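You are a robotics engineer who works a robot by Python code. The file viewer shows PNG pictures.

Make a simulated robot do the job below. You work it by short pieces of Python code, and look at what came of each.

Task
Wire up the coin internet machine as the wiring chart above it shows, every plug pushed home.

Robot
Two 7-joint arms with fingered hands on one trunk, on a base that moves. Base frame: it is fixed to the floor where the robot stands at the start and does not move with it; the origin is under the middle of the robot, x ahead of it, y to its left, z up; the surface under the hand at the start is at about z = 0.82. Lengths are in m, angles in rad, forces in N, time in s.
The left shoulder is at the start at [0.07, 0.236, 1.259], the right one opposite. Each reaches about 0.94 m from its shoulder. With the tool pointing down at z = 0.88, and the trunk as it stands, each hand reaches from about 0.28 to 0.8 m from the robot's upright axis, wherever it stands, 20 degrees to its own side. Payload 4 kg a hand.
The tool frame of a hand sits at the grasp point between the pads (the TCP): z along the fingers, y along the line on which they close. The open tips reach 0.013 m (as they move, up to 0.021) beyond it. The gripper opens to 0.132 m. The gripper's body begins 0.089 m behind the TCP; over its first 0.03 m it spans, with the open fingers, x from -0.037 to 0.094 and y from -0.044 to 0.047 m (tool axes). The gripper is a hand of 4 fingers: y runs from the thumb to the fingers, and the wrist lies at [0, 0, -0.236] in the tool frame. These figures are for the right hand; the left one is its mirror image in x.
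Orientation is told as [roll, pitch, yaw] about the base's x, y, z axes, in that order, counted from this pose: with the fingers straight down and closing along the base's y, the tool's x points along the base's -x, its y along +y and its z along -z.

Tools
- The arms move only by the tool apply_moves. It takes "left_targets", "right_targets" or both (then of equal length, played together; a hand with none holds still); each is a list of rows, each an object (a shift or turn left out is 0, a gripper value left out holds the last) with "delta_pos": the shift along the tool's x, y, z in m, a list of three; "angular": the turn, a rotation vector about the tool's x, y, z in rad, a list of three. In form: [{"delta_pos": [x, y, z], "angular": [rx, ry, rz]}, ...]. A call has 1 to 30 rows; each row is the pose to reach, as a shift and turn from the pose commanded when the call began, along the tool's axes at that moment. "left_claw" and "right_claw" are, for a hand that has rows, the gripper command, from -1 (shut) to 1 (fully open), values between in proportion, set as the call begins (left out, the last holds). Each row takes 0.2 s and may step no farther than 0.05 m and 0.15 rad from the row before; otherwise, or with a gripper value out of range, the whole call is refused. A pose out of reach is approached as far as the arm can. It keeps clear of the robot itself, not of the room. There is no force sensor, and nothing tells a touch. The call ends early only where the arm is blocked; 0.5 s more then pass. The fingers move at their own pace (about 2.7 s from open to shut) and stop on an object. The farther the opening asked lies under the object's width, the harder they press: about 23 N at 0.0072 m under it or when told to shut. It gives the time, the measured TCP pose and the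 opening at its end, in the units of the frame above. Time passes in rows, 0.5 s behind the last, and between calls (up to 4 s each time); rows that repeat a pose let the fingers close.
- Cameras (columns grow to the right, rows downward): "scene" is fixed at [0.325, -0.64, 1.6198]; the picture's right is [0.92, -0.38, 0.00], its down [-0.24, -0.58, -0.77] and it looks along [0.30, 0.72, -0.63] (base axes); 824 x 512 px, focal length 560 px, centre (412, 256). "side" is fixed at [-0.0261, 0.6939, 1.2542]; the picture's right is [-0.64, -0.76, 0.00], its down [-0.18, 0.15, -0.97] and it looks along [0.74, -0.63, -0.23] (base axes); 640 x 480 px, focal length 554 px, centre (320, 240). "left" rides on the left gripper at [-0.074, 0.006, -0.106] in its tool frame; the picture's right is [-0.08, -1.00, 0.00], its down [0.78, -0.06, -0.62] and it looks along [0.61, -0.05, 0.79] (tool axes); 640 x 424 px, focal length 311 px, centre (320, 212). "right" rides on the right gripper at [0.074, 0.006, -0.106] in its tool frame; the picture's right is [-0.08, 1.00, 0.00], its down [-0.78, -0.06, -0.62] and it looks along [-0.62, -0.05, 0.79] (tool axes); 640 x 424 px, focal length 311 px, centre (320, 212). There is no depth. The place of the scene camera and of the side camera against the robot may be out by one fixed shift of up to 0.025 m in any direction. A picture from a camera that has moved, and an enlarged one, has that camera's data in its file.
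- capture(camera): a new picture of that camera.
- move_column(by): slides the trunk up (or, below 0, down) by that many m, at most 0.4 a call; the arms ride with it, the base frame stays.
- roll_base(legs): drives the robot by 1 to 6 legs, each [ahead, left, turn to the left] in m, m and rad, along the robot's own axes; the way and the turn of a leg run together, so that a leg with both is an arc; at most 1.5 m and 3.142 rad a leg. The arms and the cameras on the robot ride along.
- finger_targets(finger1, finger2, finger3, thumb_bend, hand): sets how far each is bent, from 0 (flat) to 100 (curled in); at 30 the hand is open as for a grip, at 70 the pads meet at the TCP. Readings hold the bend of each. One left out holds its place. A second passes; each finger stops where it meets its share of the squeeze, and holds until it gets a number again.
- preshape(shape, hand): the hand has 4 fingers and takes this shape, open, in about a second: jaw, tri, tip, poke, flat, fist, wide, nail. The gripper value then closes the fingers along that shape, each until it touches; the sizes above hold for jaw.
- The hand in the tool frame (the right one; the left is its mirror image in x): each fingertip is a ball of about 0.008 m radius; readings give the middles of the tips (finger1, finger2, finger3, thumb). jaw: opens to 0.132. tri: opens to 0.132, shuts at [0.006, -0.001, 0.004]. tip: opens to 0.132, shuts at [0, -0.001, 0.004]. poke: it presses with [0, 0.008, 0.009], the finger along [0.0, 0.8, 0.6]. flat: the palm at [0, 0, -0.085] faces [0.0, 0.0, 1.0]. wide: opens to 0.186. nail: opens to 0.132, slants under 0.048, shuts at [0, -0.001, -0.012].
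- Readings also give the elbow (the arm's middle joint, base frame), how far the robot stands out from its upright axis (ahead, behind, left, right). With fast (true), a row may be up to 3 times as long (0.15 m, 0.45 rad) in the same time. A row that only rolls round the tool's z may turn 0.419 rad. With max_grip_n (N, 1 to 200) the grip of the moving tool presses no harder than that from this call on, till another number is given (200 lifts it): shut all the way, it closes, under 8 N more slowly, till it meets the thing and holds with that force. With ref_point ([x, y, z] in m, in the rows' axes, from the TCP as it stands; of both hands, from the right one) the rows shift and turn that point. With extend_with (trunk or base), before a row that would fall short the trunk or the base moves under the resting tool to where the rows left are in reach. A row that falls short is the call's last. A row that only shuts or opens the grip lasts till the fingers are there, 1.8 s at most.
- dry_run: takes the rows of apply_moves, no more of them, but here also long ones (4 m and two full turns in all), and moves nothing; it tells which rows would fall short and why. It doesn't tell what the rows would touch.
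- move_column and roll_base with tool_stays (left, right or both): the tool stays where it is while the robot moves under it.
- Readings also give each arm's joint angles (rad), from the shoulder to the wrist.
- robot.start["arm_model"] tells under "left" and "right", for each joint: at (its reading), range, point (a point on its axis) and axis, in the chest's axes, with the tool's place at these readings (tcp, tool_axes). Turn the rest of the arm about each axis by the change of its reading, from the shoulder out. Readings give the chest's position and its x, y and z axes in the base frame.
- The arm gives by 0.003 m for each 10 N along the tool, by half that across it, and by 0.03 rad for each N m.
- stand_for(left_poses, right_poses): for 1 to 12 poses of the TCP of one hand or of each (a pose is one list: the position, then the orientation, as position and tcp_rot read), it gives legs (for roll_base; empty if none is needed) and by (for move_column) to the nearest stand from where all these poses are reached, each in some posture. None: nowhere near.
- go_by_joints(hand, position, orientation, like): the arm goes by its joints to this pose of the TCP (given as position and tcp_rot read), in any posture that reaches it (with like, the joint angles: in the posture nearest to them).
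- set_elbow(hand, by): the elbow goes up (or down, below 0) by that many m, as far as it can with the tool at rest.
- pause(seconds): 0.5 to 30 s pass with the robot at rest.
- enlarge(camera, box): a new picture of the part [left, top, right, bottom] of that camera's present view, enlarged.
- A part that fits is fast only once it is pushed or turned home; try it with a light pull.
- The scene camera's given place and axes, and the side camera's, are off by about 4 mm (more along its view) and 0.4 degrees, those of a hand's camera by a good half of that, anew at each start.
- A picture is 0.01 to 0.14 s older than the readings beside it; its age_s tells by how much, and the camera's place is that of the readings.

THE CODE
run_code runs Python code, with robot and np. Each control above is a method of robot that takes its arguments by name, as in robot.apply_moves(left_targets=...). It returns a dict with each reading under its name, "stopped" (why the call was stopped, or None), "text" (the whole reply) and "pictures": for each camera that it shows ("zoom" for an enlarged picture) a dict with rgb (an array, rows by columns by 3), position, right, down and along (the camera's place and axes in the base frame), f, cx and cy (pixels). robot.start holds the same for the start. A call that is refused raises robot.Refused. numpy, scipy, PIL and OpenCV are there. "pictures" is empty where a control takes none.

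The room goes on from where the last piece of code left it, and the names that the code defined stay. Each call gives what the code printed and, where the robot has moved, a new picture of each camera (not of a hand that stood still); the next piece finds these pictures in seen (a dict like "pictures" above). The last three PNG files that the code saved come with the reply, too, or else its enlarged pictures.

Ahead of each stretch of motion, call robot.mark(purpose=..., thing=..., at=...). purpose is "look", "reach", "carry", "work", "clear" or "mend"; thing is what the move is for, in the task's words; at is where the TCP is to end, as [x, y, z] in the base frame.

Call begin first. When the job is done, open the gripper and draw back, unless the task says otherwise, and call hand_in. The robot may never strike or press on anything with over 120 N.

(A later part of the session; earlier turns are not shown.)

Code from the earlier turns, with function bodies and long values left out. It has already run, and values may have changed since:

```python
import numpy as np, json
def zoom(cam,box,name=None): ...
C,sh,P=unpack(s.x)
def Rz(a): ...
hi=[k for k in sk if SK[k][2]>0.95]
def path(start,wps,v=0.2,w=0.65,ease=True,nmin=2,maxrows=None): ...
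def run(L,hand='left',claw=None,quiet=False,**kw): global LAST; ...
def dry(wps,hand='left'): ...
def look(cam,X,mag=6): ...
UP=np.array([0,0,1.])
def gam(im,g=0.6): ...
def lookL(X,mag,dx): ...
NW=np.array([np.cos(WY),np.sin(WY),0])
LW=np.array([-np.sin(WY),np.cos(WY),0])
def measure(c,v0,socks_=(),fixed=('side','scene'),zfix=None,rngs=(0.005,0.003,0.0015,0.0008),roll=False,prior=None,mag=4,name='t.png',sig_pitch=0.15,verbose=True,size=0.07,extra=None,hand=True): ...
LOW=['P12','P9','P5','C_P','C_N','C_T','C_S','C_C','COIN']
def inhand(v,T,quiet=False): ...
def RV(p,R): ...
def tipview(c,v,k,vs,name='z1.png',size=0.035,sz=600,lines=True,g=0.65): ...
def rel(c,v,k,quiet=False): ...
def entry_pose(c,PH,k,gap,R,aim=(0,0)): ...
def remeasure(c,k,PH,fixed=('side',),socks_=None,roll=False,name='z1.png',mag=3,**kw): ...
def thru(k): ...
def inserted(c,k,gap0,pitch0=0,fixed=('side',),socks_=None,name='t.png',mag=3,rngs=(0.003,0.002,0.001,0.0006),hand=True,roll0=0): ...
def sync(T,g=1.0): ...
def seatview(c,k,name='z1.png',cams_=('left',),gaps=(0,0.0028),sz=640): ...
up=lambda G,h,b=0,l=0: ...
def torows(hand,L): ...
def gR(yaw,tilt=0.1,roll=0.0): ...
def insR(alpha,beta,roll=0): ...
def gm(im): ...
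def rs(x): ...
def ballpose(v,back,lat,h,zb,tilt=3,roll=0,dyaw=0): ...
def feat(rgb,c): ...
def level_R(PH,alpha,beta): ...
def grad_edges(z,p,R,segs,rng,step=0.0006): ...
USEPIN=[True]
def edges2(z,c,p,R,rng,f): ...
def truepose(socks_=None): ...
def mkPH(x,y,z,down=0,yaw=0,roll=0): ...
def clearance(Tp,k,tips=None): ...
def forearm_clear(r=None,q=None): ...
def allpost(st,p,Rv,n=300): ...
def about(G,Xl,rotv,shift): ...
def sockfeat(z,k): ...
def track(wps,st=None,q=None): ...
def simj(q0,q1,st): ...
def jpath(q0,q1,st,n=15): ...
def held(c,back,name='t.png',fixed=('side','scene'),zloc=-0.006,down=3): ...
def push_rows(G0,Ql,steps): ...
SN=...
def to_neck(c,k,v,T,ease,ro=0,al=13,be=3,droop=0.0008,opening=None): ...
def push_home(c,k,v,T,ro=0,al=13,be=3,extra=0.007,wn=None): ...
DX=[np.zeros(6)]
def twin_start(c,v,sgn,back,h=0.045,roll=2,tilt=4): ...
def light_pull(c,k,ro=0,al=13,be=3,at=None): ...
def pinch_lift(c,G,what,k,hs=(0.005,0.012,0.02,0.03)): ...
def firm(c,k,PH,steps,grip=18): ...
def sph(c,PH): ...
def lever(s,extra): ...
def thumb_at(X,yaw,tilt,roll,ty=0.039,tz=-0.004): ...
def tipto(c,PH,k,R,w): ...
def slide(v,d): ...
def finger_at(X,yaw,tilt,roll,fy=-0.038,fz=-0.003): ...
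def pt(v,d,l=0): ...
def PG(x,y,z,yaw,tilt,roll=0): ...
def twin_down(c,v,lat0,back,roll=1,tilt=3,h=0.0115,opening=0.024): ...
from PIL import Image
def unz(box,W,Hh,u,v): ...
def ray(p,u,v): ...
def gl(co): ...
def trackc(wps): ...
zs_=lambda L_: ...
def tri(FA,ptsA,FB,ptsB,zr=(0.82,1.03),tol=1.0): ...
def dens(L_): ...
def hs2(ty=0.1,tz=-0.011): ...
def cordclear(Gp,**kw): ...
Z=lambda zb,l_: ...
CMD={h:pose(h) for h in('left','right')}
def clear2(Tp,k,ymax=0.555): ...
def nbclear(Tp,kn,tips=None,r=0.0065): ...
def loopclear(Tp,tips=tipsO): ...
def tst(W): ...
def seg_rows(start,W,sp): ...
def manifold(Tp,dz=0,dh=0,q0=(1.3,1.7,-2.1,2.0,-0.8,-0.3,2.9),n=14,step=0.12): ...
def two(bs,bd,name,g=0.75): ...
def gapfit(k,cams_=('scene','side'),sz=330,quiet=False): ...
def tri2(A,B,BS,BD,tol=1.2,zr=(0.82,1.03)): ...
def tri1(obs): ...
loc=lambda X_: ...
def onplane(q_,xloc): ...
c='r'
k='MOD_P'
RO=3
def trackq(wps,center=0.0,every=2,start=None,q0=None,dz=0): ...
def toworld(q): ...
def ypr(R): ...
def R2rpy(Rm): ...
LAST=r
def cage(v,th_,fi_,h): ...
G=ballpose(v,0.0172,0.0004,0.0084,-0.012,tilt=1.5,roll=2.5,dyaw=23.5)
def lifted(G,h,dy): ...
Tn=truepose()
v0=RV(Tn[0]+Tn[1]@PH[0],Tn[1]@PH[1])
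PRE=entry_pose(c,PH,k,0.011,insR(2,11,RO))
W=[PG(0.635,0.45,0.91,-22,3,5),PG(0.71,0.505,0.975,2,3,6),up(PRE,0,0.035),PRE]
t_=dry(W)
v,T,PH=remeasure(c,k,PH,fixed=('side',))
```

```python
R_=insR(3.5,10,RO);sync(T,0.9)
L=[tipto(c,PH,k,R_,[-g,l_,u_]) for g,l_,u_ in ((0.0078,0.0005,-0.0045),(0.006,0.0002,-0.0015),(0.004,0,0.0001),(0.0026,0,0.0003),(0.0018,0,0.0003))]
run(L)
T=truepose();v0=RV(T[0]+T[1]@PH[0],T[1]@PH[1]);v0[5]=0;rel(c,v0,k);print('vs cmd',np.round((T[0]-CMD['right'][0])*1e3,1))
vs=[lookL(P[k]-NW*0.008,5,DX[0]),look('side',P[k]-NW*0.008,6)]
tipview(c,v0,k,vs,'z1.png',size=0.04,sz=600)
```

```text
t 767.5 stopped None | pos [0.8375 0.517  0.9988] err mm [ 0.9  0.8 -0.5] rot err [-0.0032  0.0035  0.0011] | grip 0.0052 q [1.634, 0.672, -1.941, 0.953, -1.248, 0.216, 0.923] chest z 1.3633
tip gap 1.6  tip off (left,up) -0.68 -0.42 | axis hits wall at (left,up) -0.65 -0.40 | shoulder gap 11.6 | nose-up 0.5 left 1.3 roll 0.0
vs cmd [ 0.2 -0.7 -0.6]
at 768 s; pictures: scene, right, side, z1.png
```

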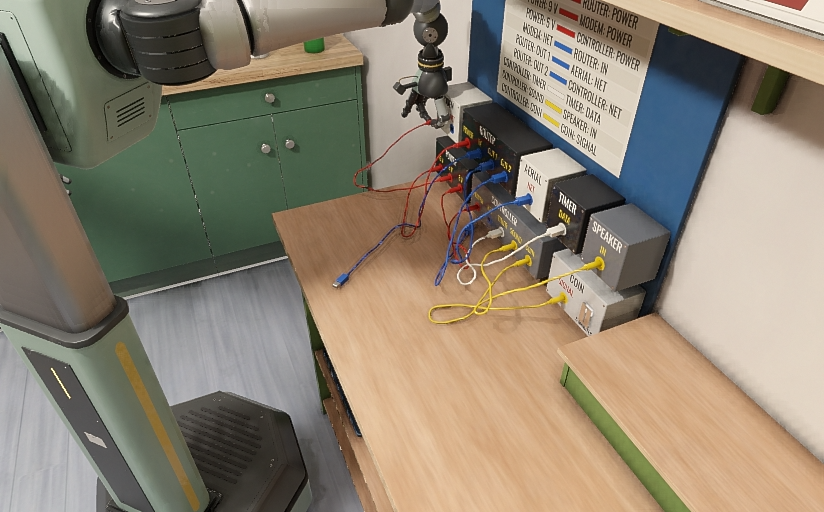

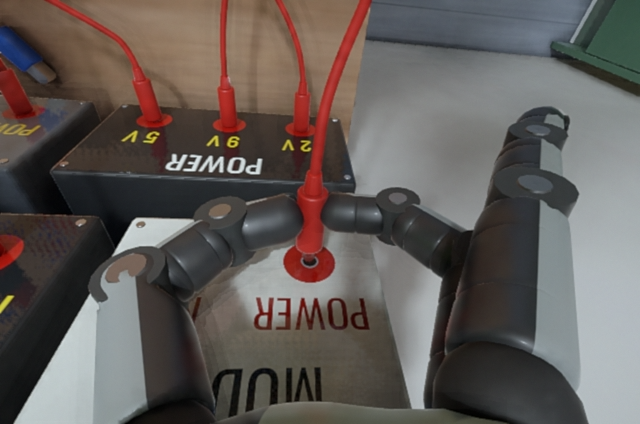

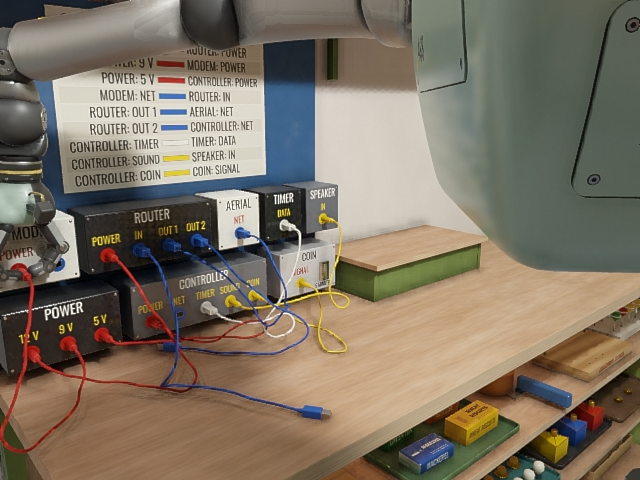

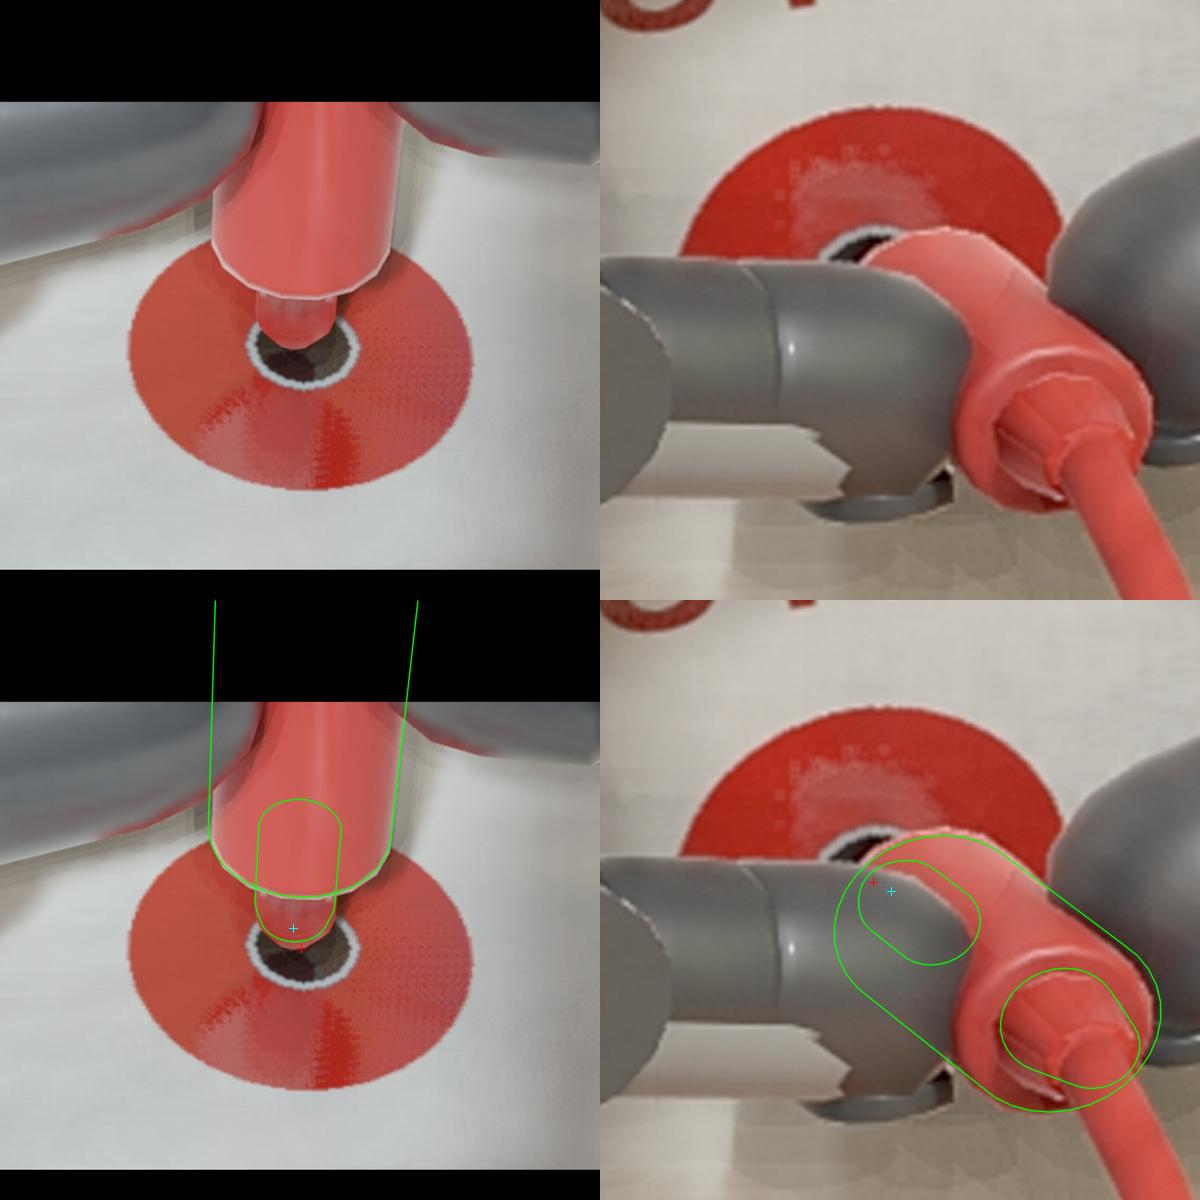

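```python
L=[tipto(c,PH,k,R_,[g,0.0006,0.0003]) for g in (-0.0006,0.0006,0.0014)]
robot.mark(purpose='work',thing='feed the red plug into %s socket'%SN[k],at=L[-1][0].tolist())
run(L)
USEPIN[0]=False
v,T,vs=inserted(c,k,0.0084,pitch0=1.5,fixed=('side',));PH2=inhand(v,T);print(LAST['right_fingertips'],LAST['right_bend'])
```

```text
t 768.5 stopped None | pos [0.8394 0.5176 0.9982] err mm [-0.3  0.7 -1.1] rot err [-0.0032  0.0035  0.0011] | grip 0.0047 q [1.632, 0.661, -1.946, 0.929, -1.248, 0.225, 0.911] chest z 1.3633
plug [0.8583 0.5154 1.0067] [ 5.3 -2.9  0. ] [('right', 64, 0.13), ('side', 31, 0.2)] sockets ['P9', 'P5', 'C_P']
tcp [0.8398 0.5159 0.9983] vs cmd mm [ 0.1 -1.  -1. ] [-0.0039  0.0034  0.0007]
tip gap -0.8  tip off (left,up) 0.83 -0.07 | axis hits wall at (left,up) 0.78 -0.11 | shoulder gap 9.1 | nose-up 2.9 left 4.0 roll 0.0
in hand: shoulder [18.5  3.6 -7.6] axis at pinch (y,z) mm [ 1.7 -7.6] nose-down 0.1 yaw(to fingers) 5.9
[[0.0232, 0.0844, 0.002], [0.0003, 0.0087, -0.0111], [-0.0235, 0.087, -0.0003], [0.0001, -0.0144, -0.013]] [18.0, 74.0, 16.0, 90.0]
at 769 s; pictures: scene, right, side, t.png
```

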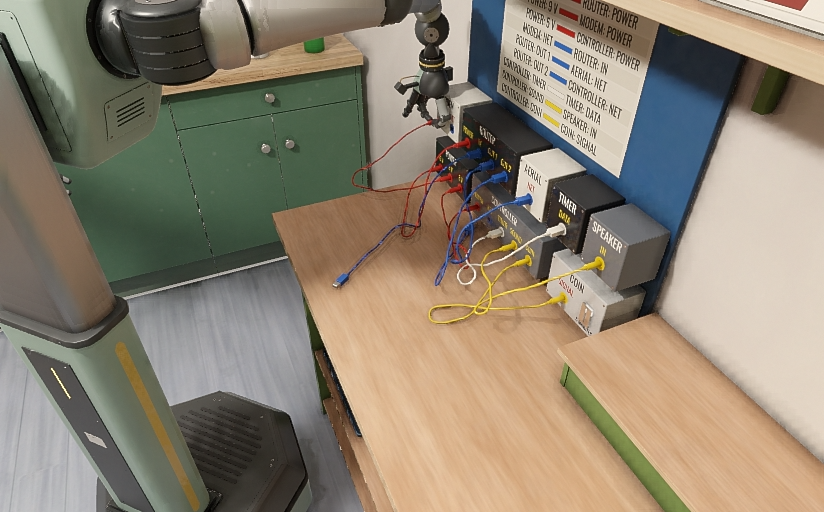

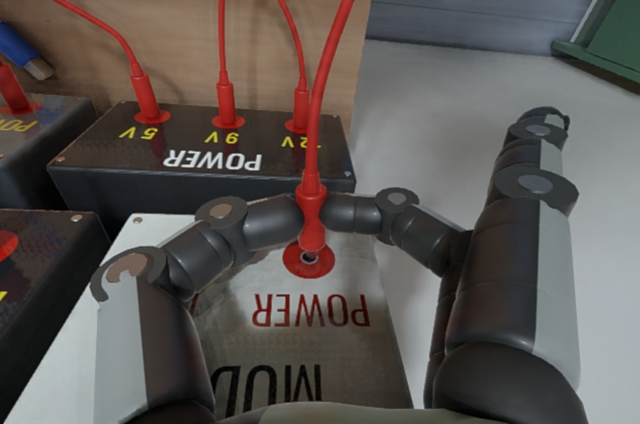

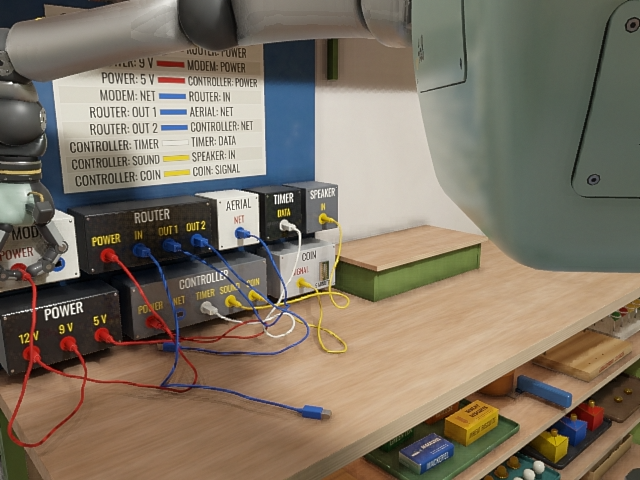

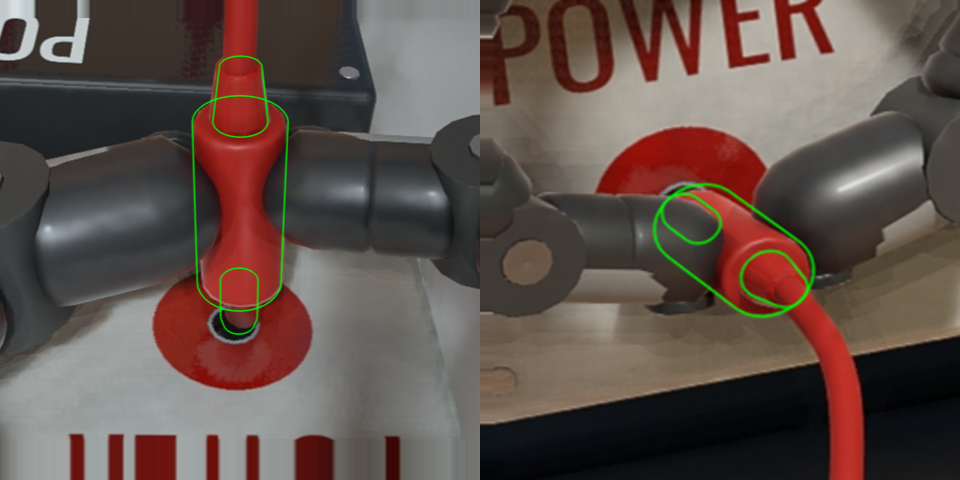

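```python
T2=truepose();print(np.round((T2[0]-T[0])*1e3,2))
tipview(c,v,k,[lookL(P[k]-NW*0.006,6,DX[0]),look('side',P[k]-NW*0.008,6)],'z1.png',size=0.03,sz=600)
```

```text
[-0.09  0.12  0.13]
at 769 s; pictures: z1.png
```

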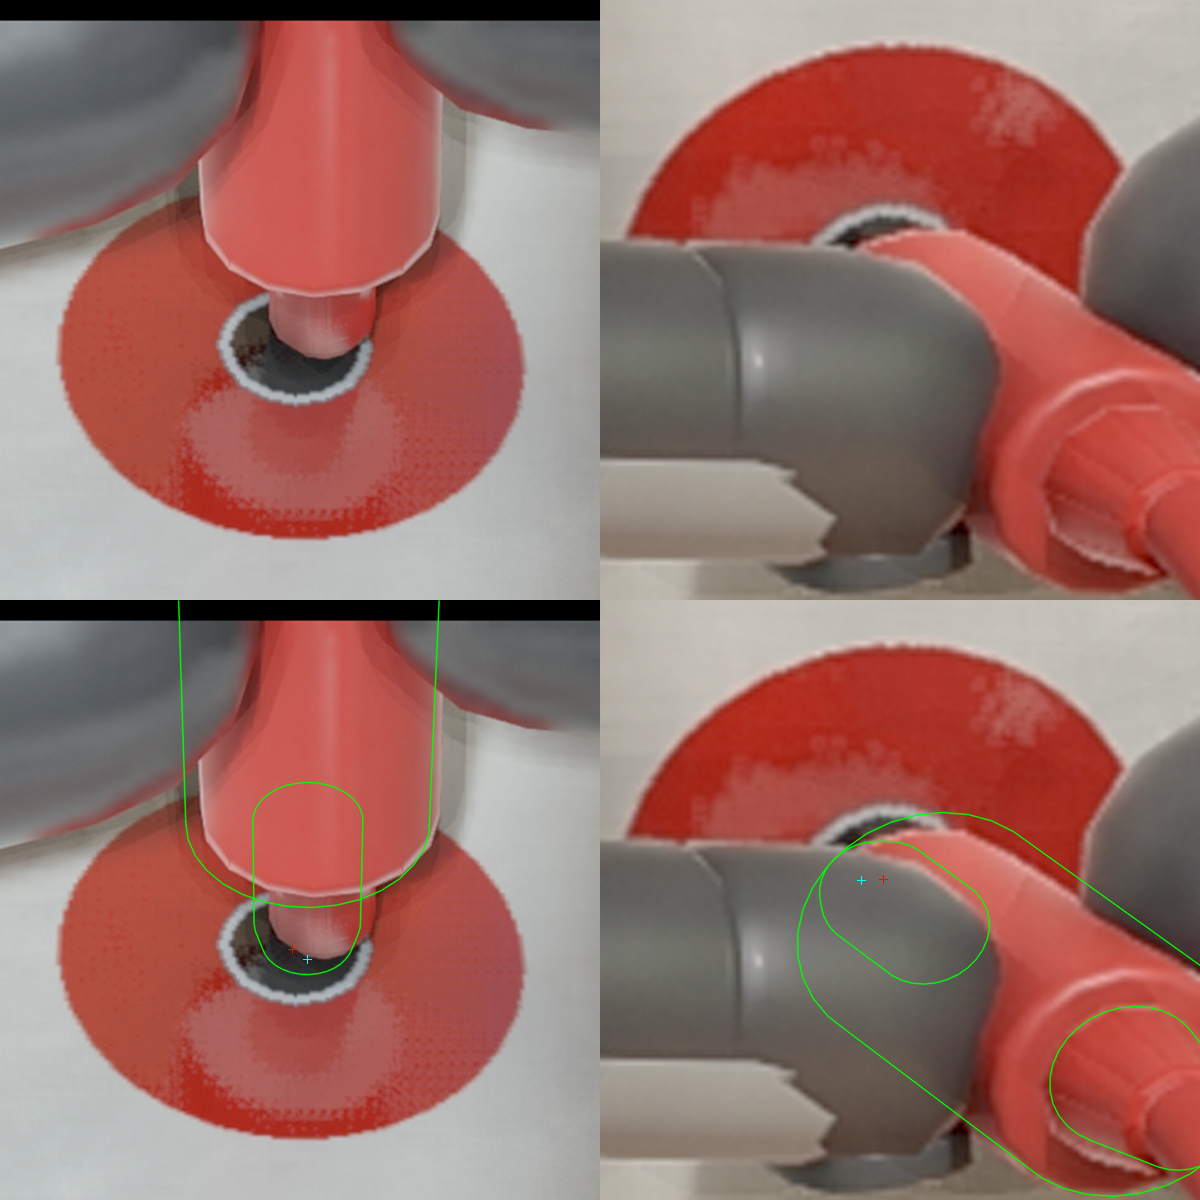

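```python
vr=v.copy();vr[:3]+=LW*0.00065-UP*0.00085;vr[3]+=np.radians(0.8);rel(c,vr,k);PH=inhand(vr,T2)
sync(T2,0.8)
R_=insR(2.5,6,RO);Rm=insR(3,8,RO)
L=[tipto(c,PH,k,Rm,[0.0001,0.0007,-0.0004]),tipto(c,PH,k,R_,[0.0002,0,0.0002]),tipto(c,PH,k,R_,[0.0008,0,0.0003])]
run(L)
T=truepose();v0=RV(T[0]+T[1]@PH[0],T[1]@PH[1]);v0[5]=0;rel(c,v0,k);print('vs cmd',np.round((T[0]-CMD['right'][0])*1e3,1))
tipview(c,v0,k,[lookL(P[k]-NW*0.006,6,DX[0]),look('side',P[k]-NW*0.008,6)],'z1.png',size=0.035,sz=600)
```

```text
tip gap -0.8  tip off (left,up) 1.62 -0.92 | axis hits wall at (left,up) 1.56 -0.96 | shoulder gap 9.1 | nose-up 2.9 left 4.8 roll 0.0
in hand: shoulder [18.6  3.2 -6.6] axis at pinch (y,z) mm [ 1.5 -6.6] nose-down 0.1 yaw(to fingers) 5.1
t 769.4 stopped None | pos [0.8387 0.5177 1.0012] err mm [-0.9  1.3  1.2] rot err [ 0.0037 -0.001   0.0053] | grip 0.0047 q [1.627, 0.66, -1.929, 0.915, -1.262, 0.227, 0.962] chest z 1.3633
tip gap -0.6  tip off (left,up) -0.11 0.78 | axis hits wall at (left,up) -0.12 0.76 | shoulder gap 9.4 | nose-up 2.1 left 1.1 roll 0.0
vs cmd [-0.2 -0.2  0.5]
at 770 s; pictures: scene, right, side, z1.png
```

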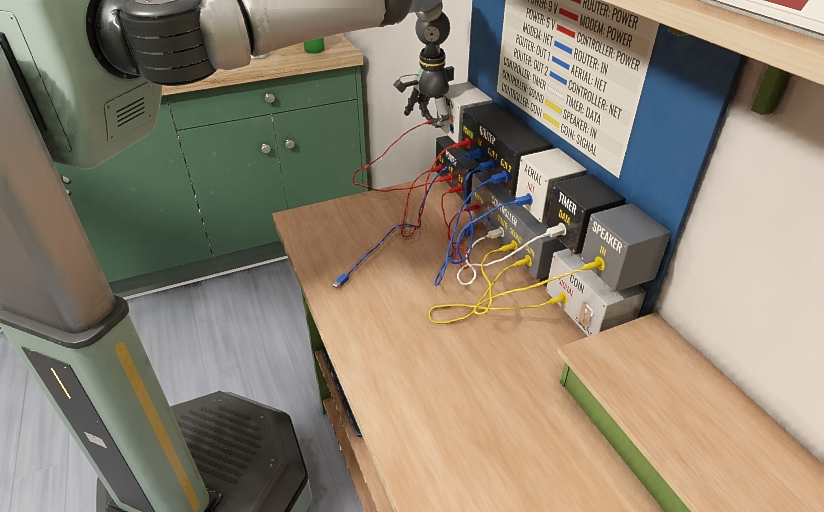

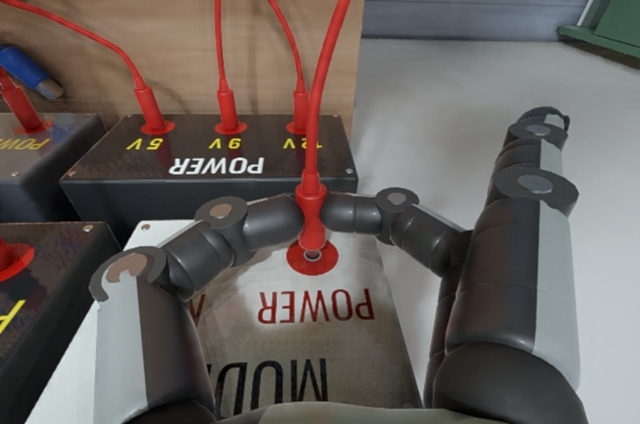

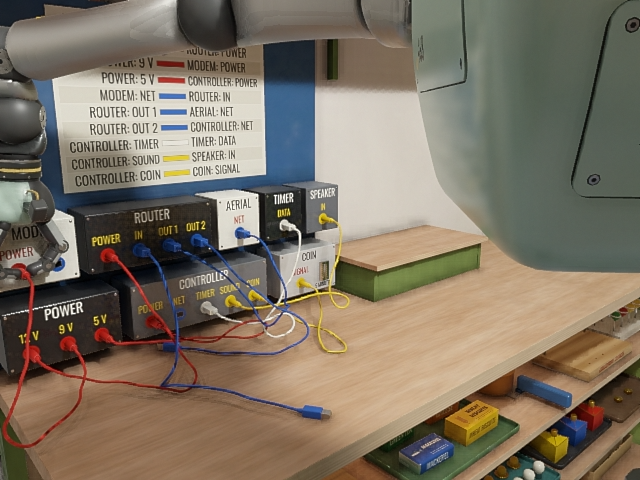

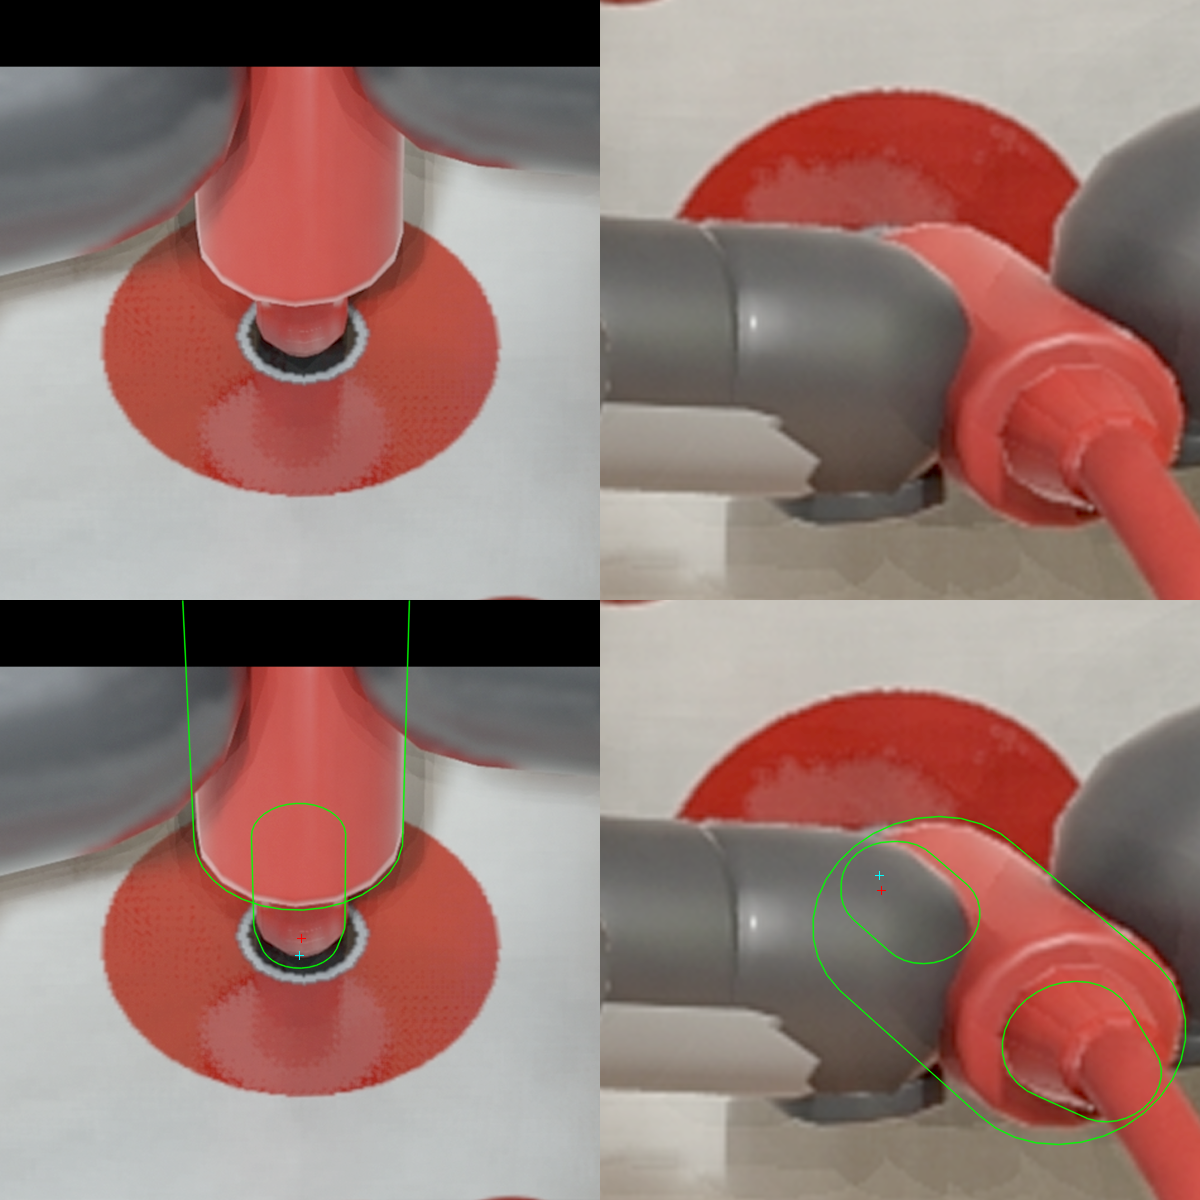

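```python
run([tipto(c,PH,k,R_,[g,0,0.0001]) for g in (0.0016,0.0023)])
v,T,vs=inserted(c,k,0.008,pitch0=0.5,fixed=('side',));PH2=inhand(v,T);print(LAST['right_fingertips'],LAST['right_bend'])
T2=truepose();tipview(c,v,k,[lookL(P[k]-NW*0.006,6,DX[0]),look('side',P[k]-NW*0.008,6)],'z1.png',size=0.035,sz=450)
```

```text
t 770.4 stopped None | pos [0.8407 0.5174 0.999 ] err mm [-0.4  1.  -0.8] rot err [ 0.0037 -0.001   0.0053] | grip 0.0047 q [1.625, 0.654, -1.932, 0.902, -1.26, 0.232, 0.956] chest z 1.3633
plug [0.8592 0.515  1.0071] [ 2.4 -0.8 -0. ] [('right', 68, 0.17), ('side', 29, 0.13)] sockets ['P9', 'P5', 'C_P']
tcp [0.8404 0.5164 0.9999] vs cmd mm [-0.7 -0.   0.1] [ 0.0042 -0.0016  0.0049]
tip gap -1.7  tip off (left,up) -0.11 -0.02 | axis hits wall at (left,up) -0.14 -0.04 | shoulder gap 8.3 | nose-up 0.8 left 1.1 roll -0.0
in hand: shoulder [18.7  3.4 -6.5] axis at pinch (y,z) mm [ 1.8 -7. ] nose-down 1.5 yaw(to fingers) 5.1
[[0.0232, 0.0844, 0.002], [0.0003, 0.0087, -0.0111], [-0.0235, 0.087, -0.0003], [0.0001, -0.0144, -0.013]] [18.0, 74.0, 16.0, 90.0]
at 770 s; pictures: scene, side, t.png, z1.png
```

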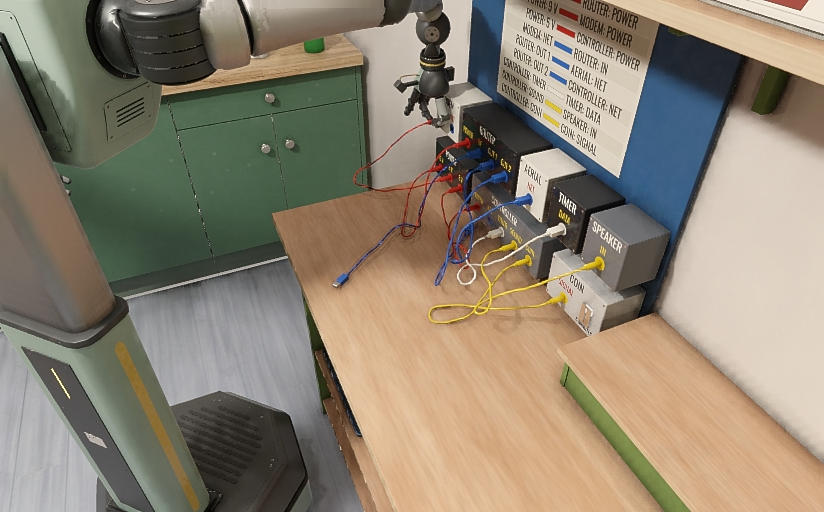

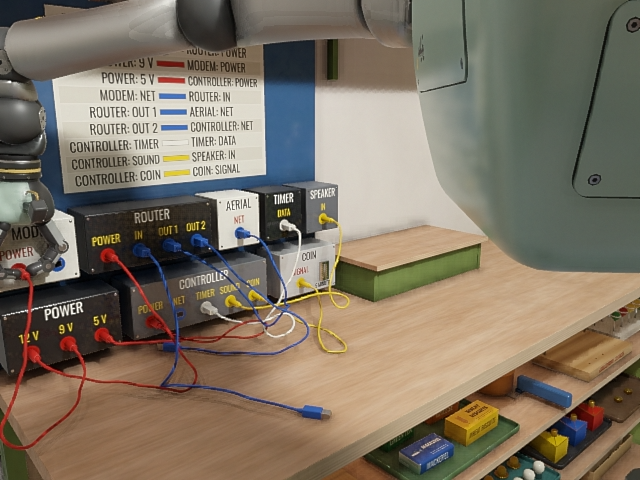

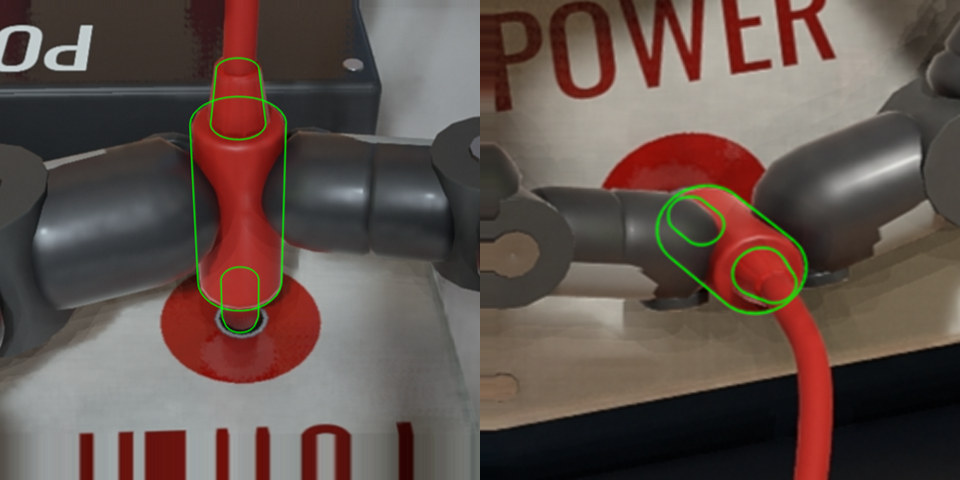

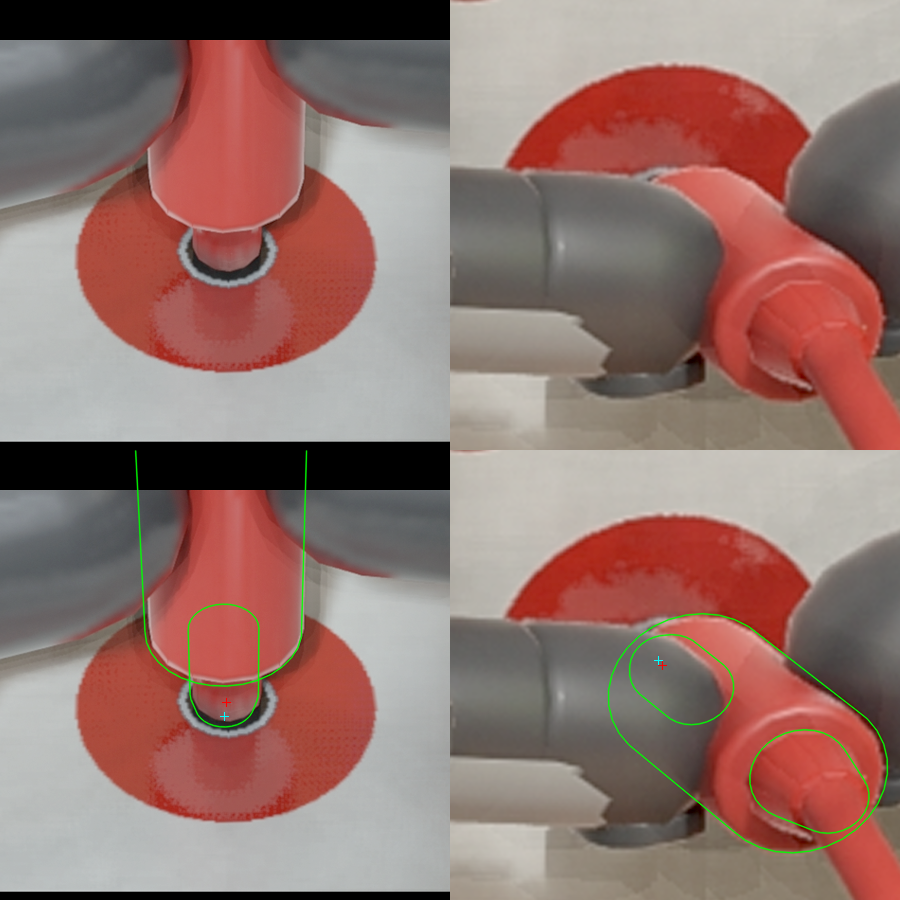

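```python
PH=PH2
firm(c,k,PH,[(0.0002,0,0,0,0,0),(0.0008,0,0,0.5,0,0),(0.0026,0.0001,0.0002,1.7,0,0),(0.0046,0.0002,0.0004,3,0,0),(0.0064,0.0002,0.0006,4,0,0),(0.0078,0.0002,0.0008,4.7,0,0)],grip=19)
v,T,vs=inserted(c,k,0.005,pitch0=2,fixed=('side',));PH2=inhand(v,T);print(LAST['right_fingertips'],LAST['right_bend'],clear2(T,k))
```

```text
clear [-1.4, -1.3, -1.5, -2.6, -4.1, -5.2]
t 771.9 stopped None | pos [0.8453 0.5165 0.9995] err mm [-4.2 -0.3 -1.2] rot err [ 0.0007  0.0023 -0.0005] | grip 0.0029 q [1.628, 0.693, -1.922, 0.998, -1.223, 0.127, 1.014] chest z 1.3639
plug [0.8624 0.515  1.0071] [ 3.4 -1.6 -0. ] [('right', 61, 0.14), ('side', 27, 0.16)] sockets ['P12', 'P9', 'P5', 'C_P']
tcp [0.8451 0.5162 0.9995] vs cmd mm [-4.4 -0.6 -1.1] [-0.0015  0.0024  0.0007]
tip gap -5.0  tip off (left,up) 0.02 0.07 | axis hits wall at (left,up) -0.16 -0.07 | shoulder gap 5.0 | nose-up 1.6 left 2.1 roll -0.0
in hand: shoulder [17.8  3.1 -5.5] axis at pinch (y,z) mm [ 1.8 -7.2] nose-down 5.2 yaw(to fingers) 4.1
[[0.0233, 0.0893, -0.0014], [0.0003, 0.0082, -0.0112], [-0.0235, 0.087, -0.0003], [-0.0001, -0.0137, -0.013]] [14.0, 74.0, 16.0, 90.0] (1.9, 7)
at 772 s; pictures: scene, right, side, t.png
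```

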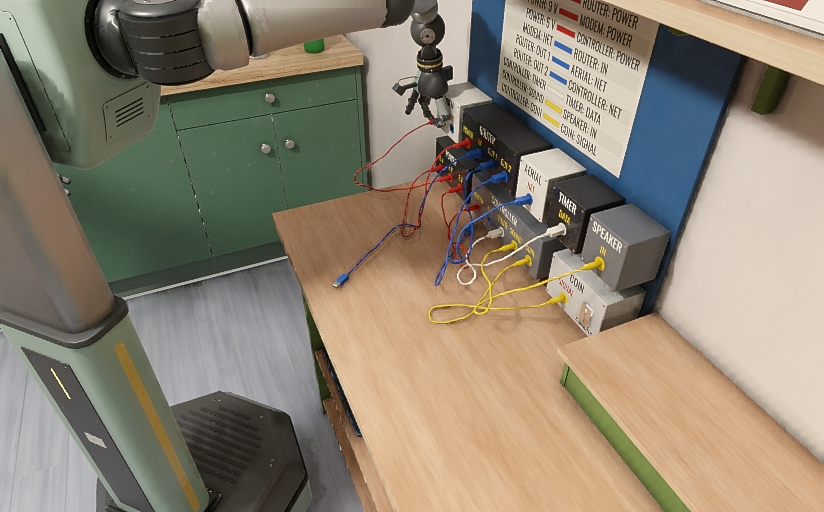

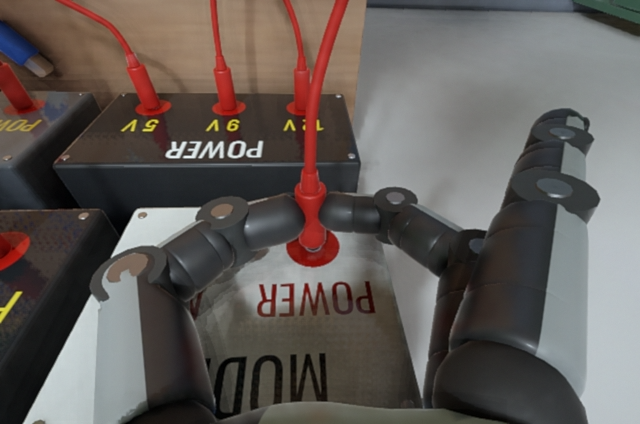

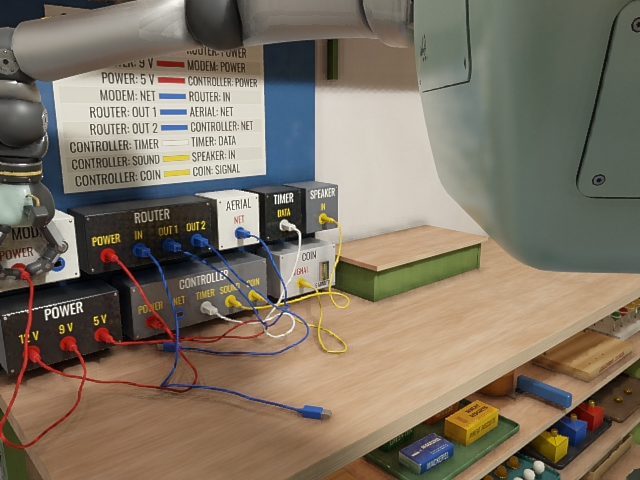

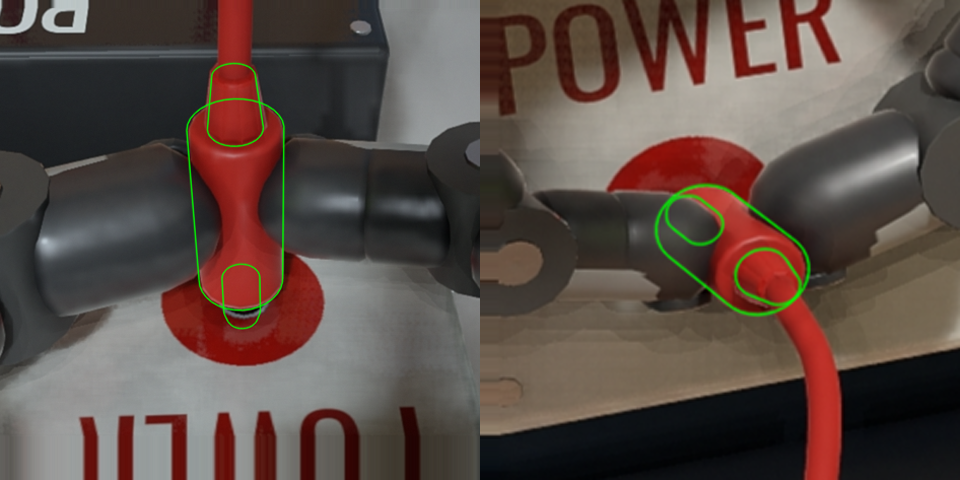

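```python
PH=PH2
firm(c,k,PH,[(0.0008,0,0.0003,0.8,0,0),(0.0017,0,0.0005,1.6,0,0),(0.0025,0,0.0007,2.4,0,0)],grip=20)
v,T,vs=inserted(c,k,0.0035,pitch0=2,fixed=('side',),name=None);PH2=inhand(v,T);print(clear2(T,k))
assert -(v[:3]-P[k])@NW<0.0048
v,T=to_neck(c,k,v,T,0.0035,ro=RO,al=9,opening=0.0205)
```

```text
clear [-5.7, -6.3, -6.8]
t 773.0 stopped None | pos [0.8478 0.5174 1.0003] err mm [-4.5  0.6 -1.1] rot err [ 0.003   0.0032 -0.0007] | grip 0.0017 q [1.634, 0.717, -1.916, 1.058, -1.203, 0.07, 1.045] chest z 1.3652
plug [0.8661 0.5155 1.0073] [ 4.1 -2.4  0. ] [('right', 52, 0.14), ('side', 30, 0.15)] sockets ['P12', 'P9', 'P5', 'C_P']
tcp [0.8492 0.5164 0.9998] vs cmd mm [-3.1 -0.4 -1.5] [ 0.      0.0023 -0.0012]
tip gap -8.6  tip off (left,up) 0.57 0.44 | axis hits wall at (left,up) 0.14 0.07 | shoulder gap 1.3 | nose-up 2.4 left 2.8 roll 0.0
in hand: shoulder [17.7  2.8 -4.7] axis at pinch (y,z) mm [ 1.8 -6.9] nose-down 6.9 yaw(to fingers) 3.4
(1.5, 7)
t 776.5 stopped None | pos [0.8325 0.5169 0.9945] err mm [-0.1  1.5  0.9] rot err [ 0.0011 -0.0011  0.0036] | grip 0.0207 q [1.621, 0.752, -1.887, 1.147, -1.21, 0.024, 1.147] chest z 1.3639
plug [0.8663 0.5149 1.0073] [ 2.4 -2.1  0. ] [('right', 61, 0.19), ('side', 21, 0.4), ('scene', 12, 0.24)] sockets ['P9', 'P5', 'C_P', 'MOD_P', 'RT_P']
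tcp [0.8332 0.5154 0.9942] vs cmd mm [0.6 0.  0.6] [ 0.0003 -0.0032  0.004 ]
tip gap -8.8  tip off (left,up) -0.37 0.36 | axis hits wall at (left,up) -0.54 0.05 | shoulder gap 1.2 | nose-up 2.1 left 1.1 roll 0.0
in hand: shoulder [34.7  2.4 -7.8] axis at pinch (y,z) mm [  1.2 -12. ] nose-down 7.0 yaw(to fingers) 2.0
ball line [-36.   -1.6  -1.6] neck [-35.8  -1.2  -1.2]
at 777 s; pictures: scene, right, side, t.png
```

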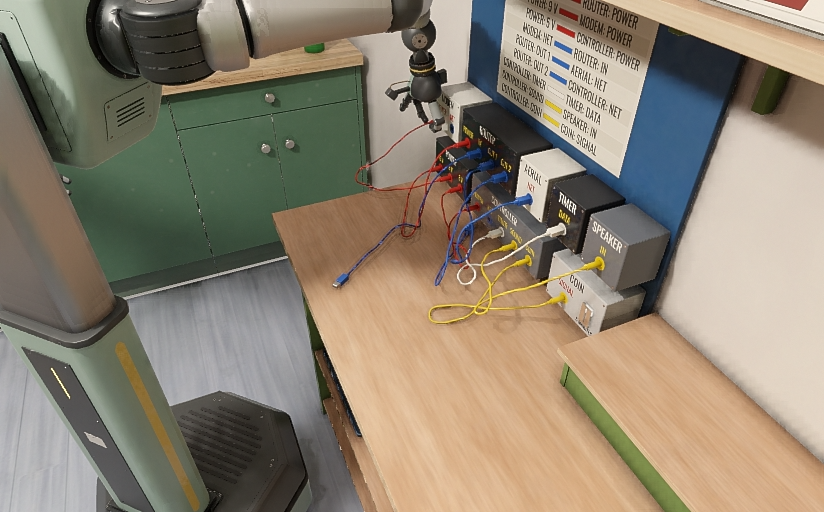

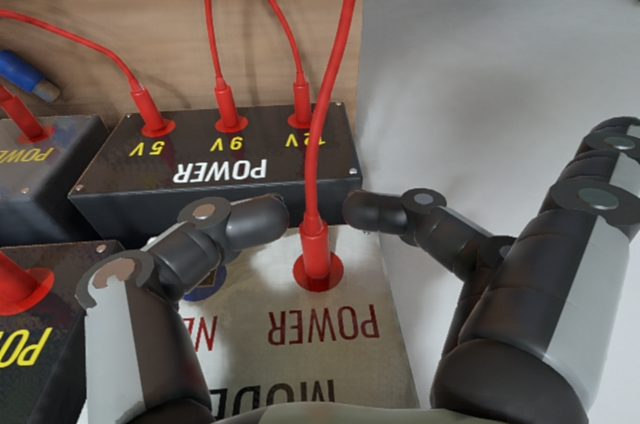

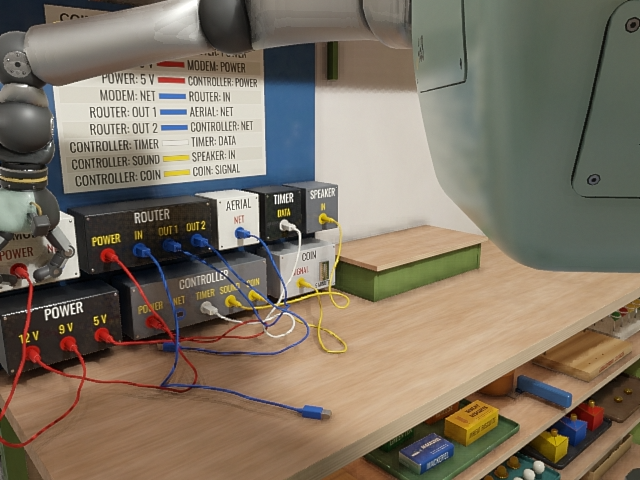

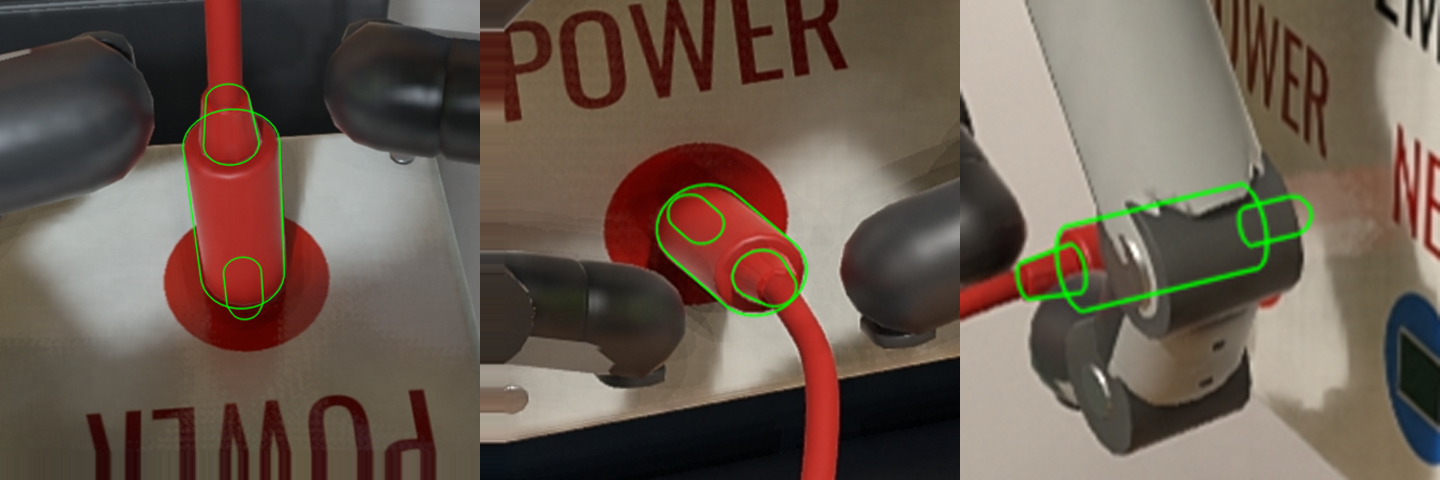

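```python
T=push_home(c,k,v,T,ro=RO,al=9,extra=0.0074)
```

```text
t 779.0 stopped None | pos [0.8333 0.5186 0.9932] err mm [-8.5  1.4 -2.1] rot err [-0.0003  0.0049 -0.0015] | grip 0.0013 q [1.616, 0.731, -1.888, 1.101, -1.213, 0.045, 1.126] chest z 1.3642
right MOD_P (array([-0.,  0., -0.]), 59, 0.06)
ball line [-34.   -0.2  -1.1] [[0.0229, 0.0806, 0.0038], [0.0005, 0.0065, -0.0114], [-0.023, 0.0795, 0.0019], [0.0002, -0.0103, -0.0143]]
at 779 s; pictures: scene, right, side, a.png
```

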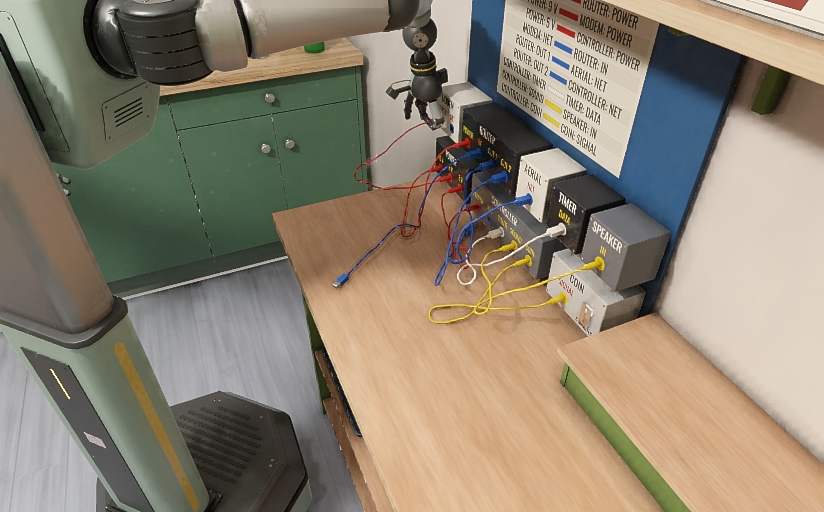

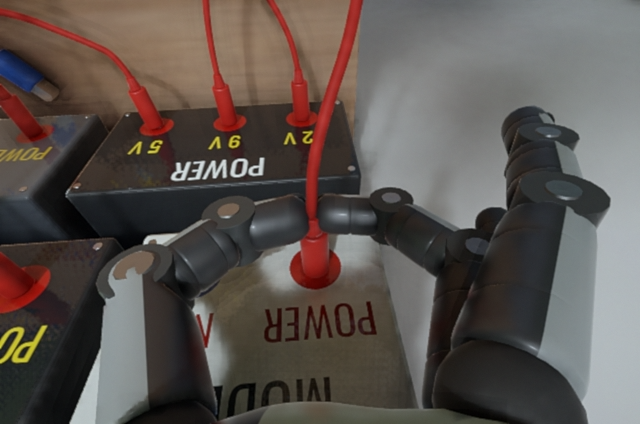

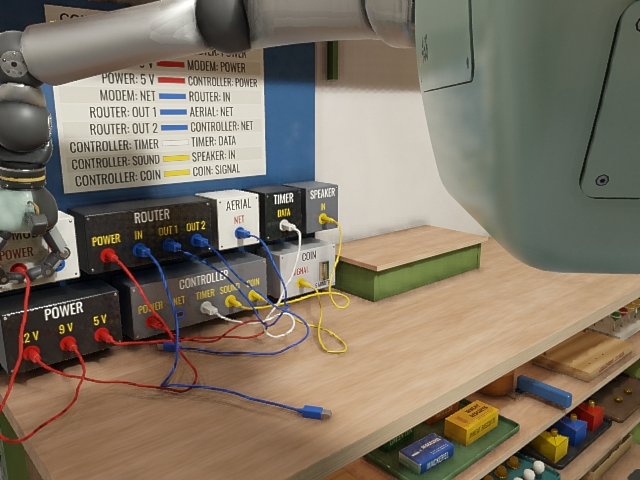

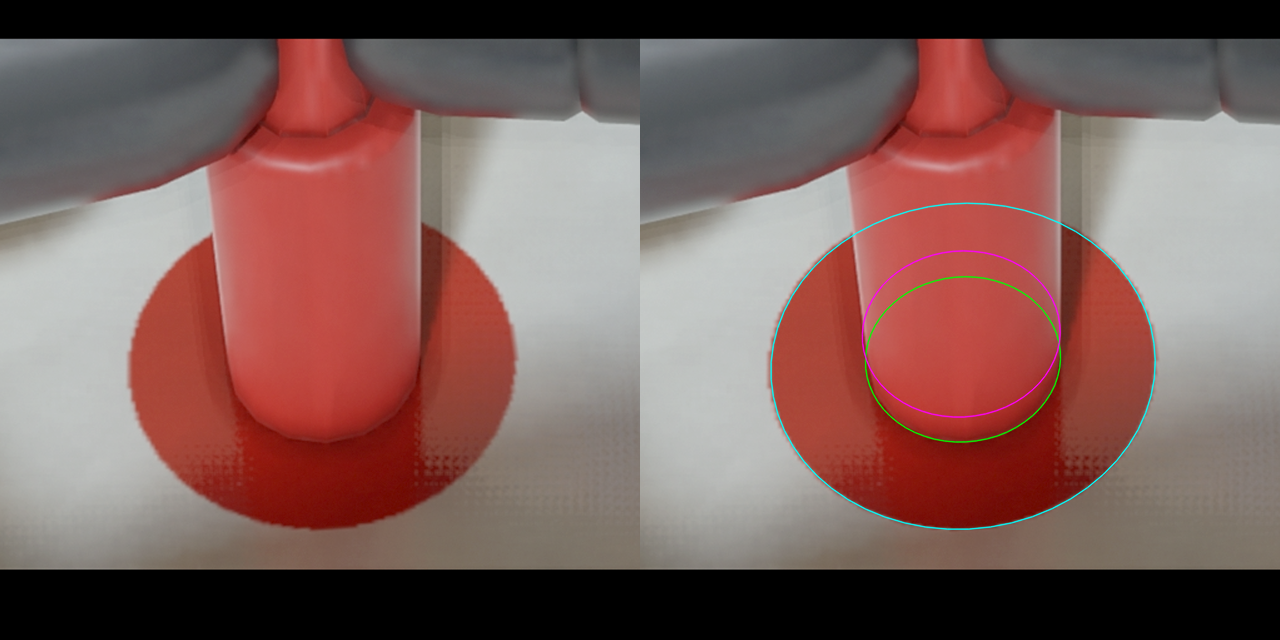

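```python
G0=light_pull(c,k,ro=RO,al=9,be=3)
seatview(c,k,'a.png',cams_=('right',),sz=480)
BS=[415,135,515,300];BD=[90,235,330,400]
zs=zoom('scene',BS);zd=zoom('side',BD)
Image.fromarray(gam(zs['rgb'],0.75)).resize((1648,1024),Image.BICUBIC).save('b.png');Image.fromarray(gam(zd['rgb'],0.75)).resize((1280,960),Image.BICUBIC).save('c.png')
```

```text
right MOD_P (array([0., 0., 0.]), 58, 0.05)
at 781 s; pictures: scene, side, a.png, b.png, c.png
```

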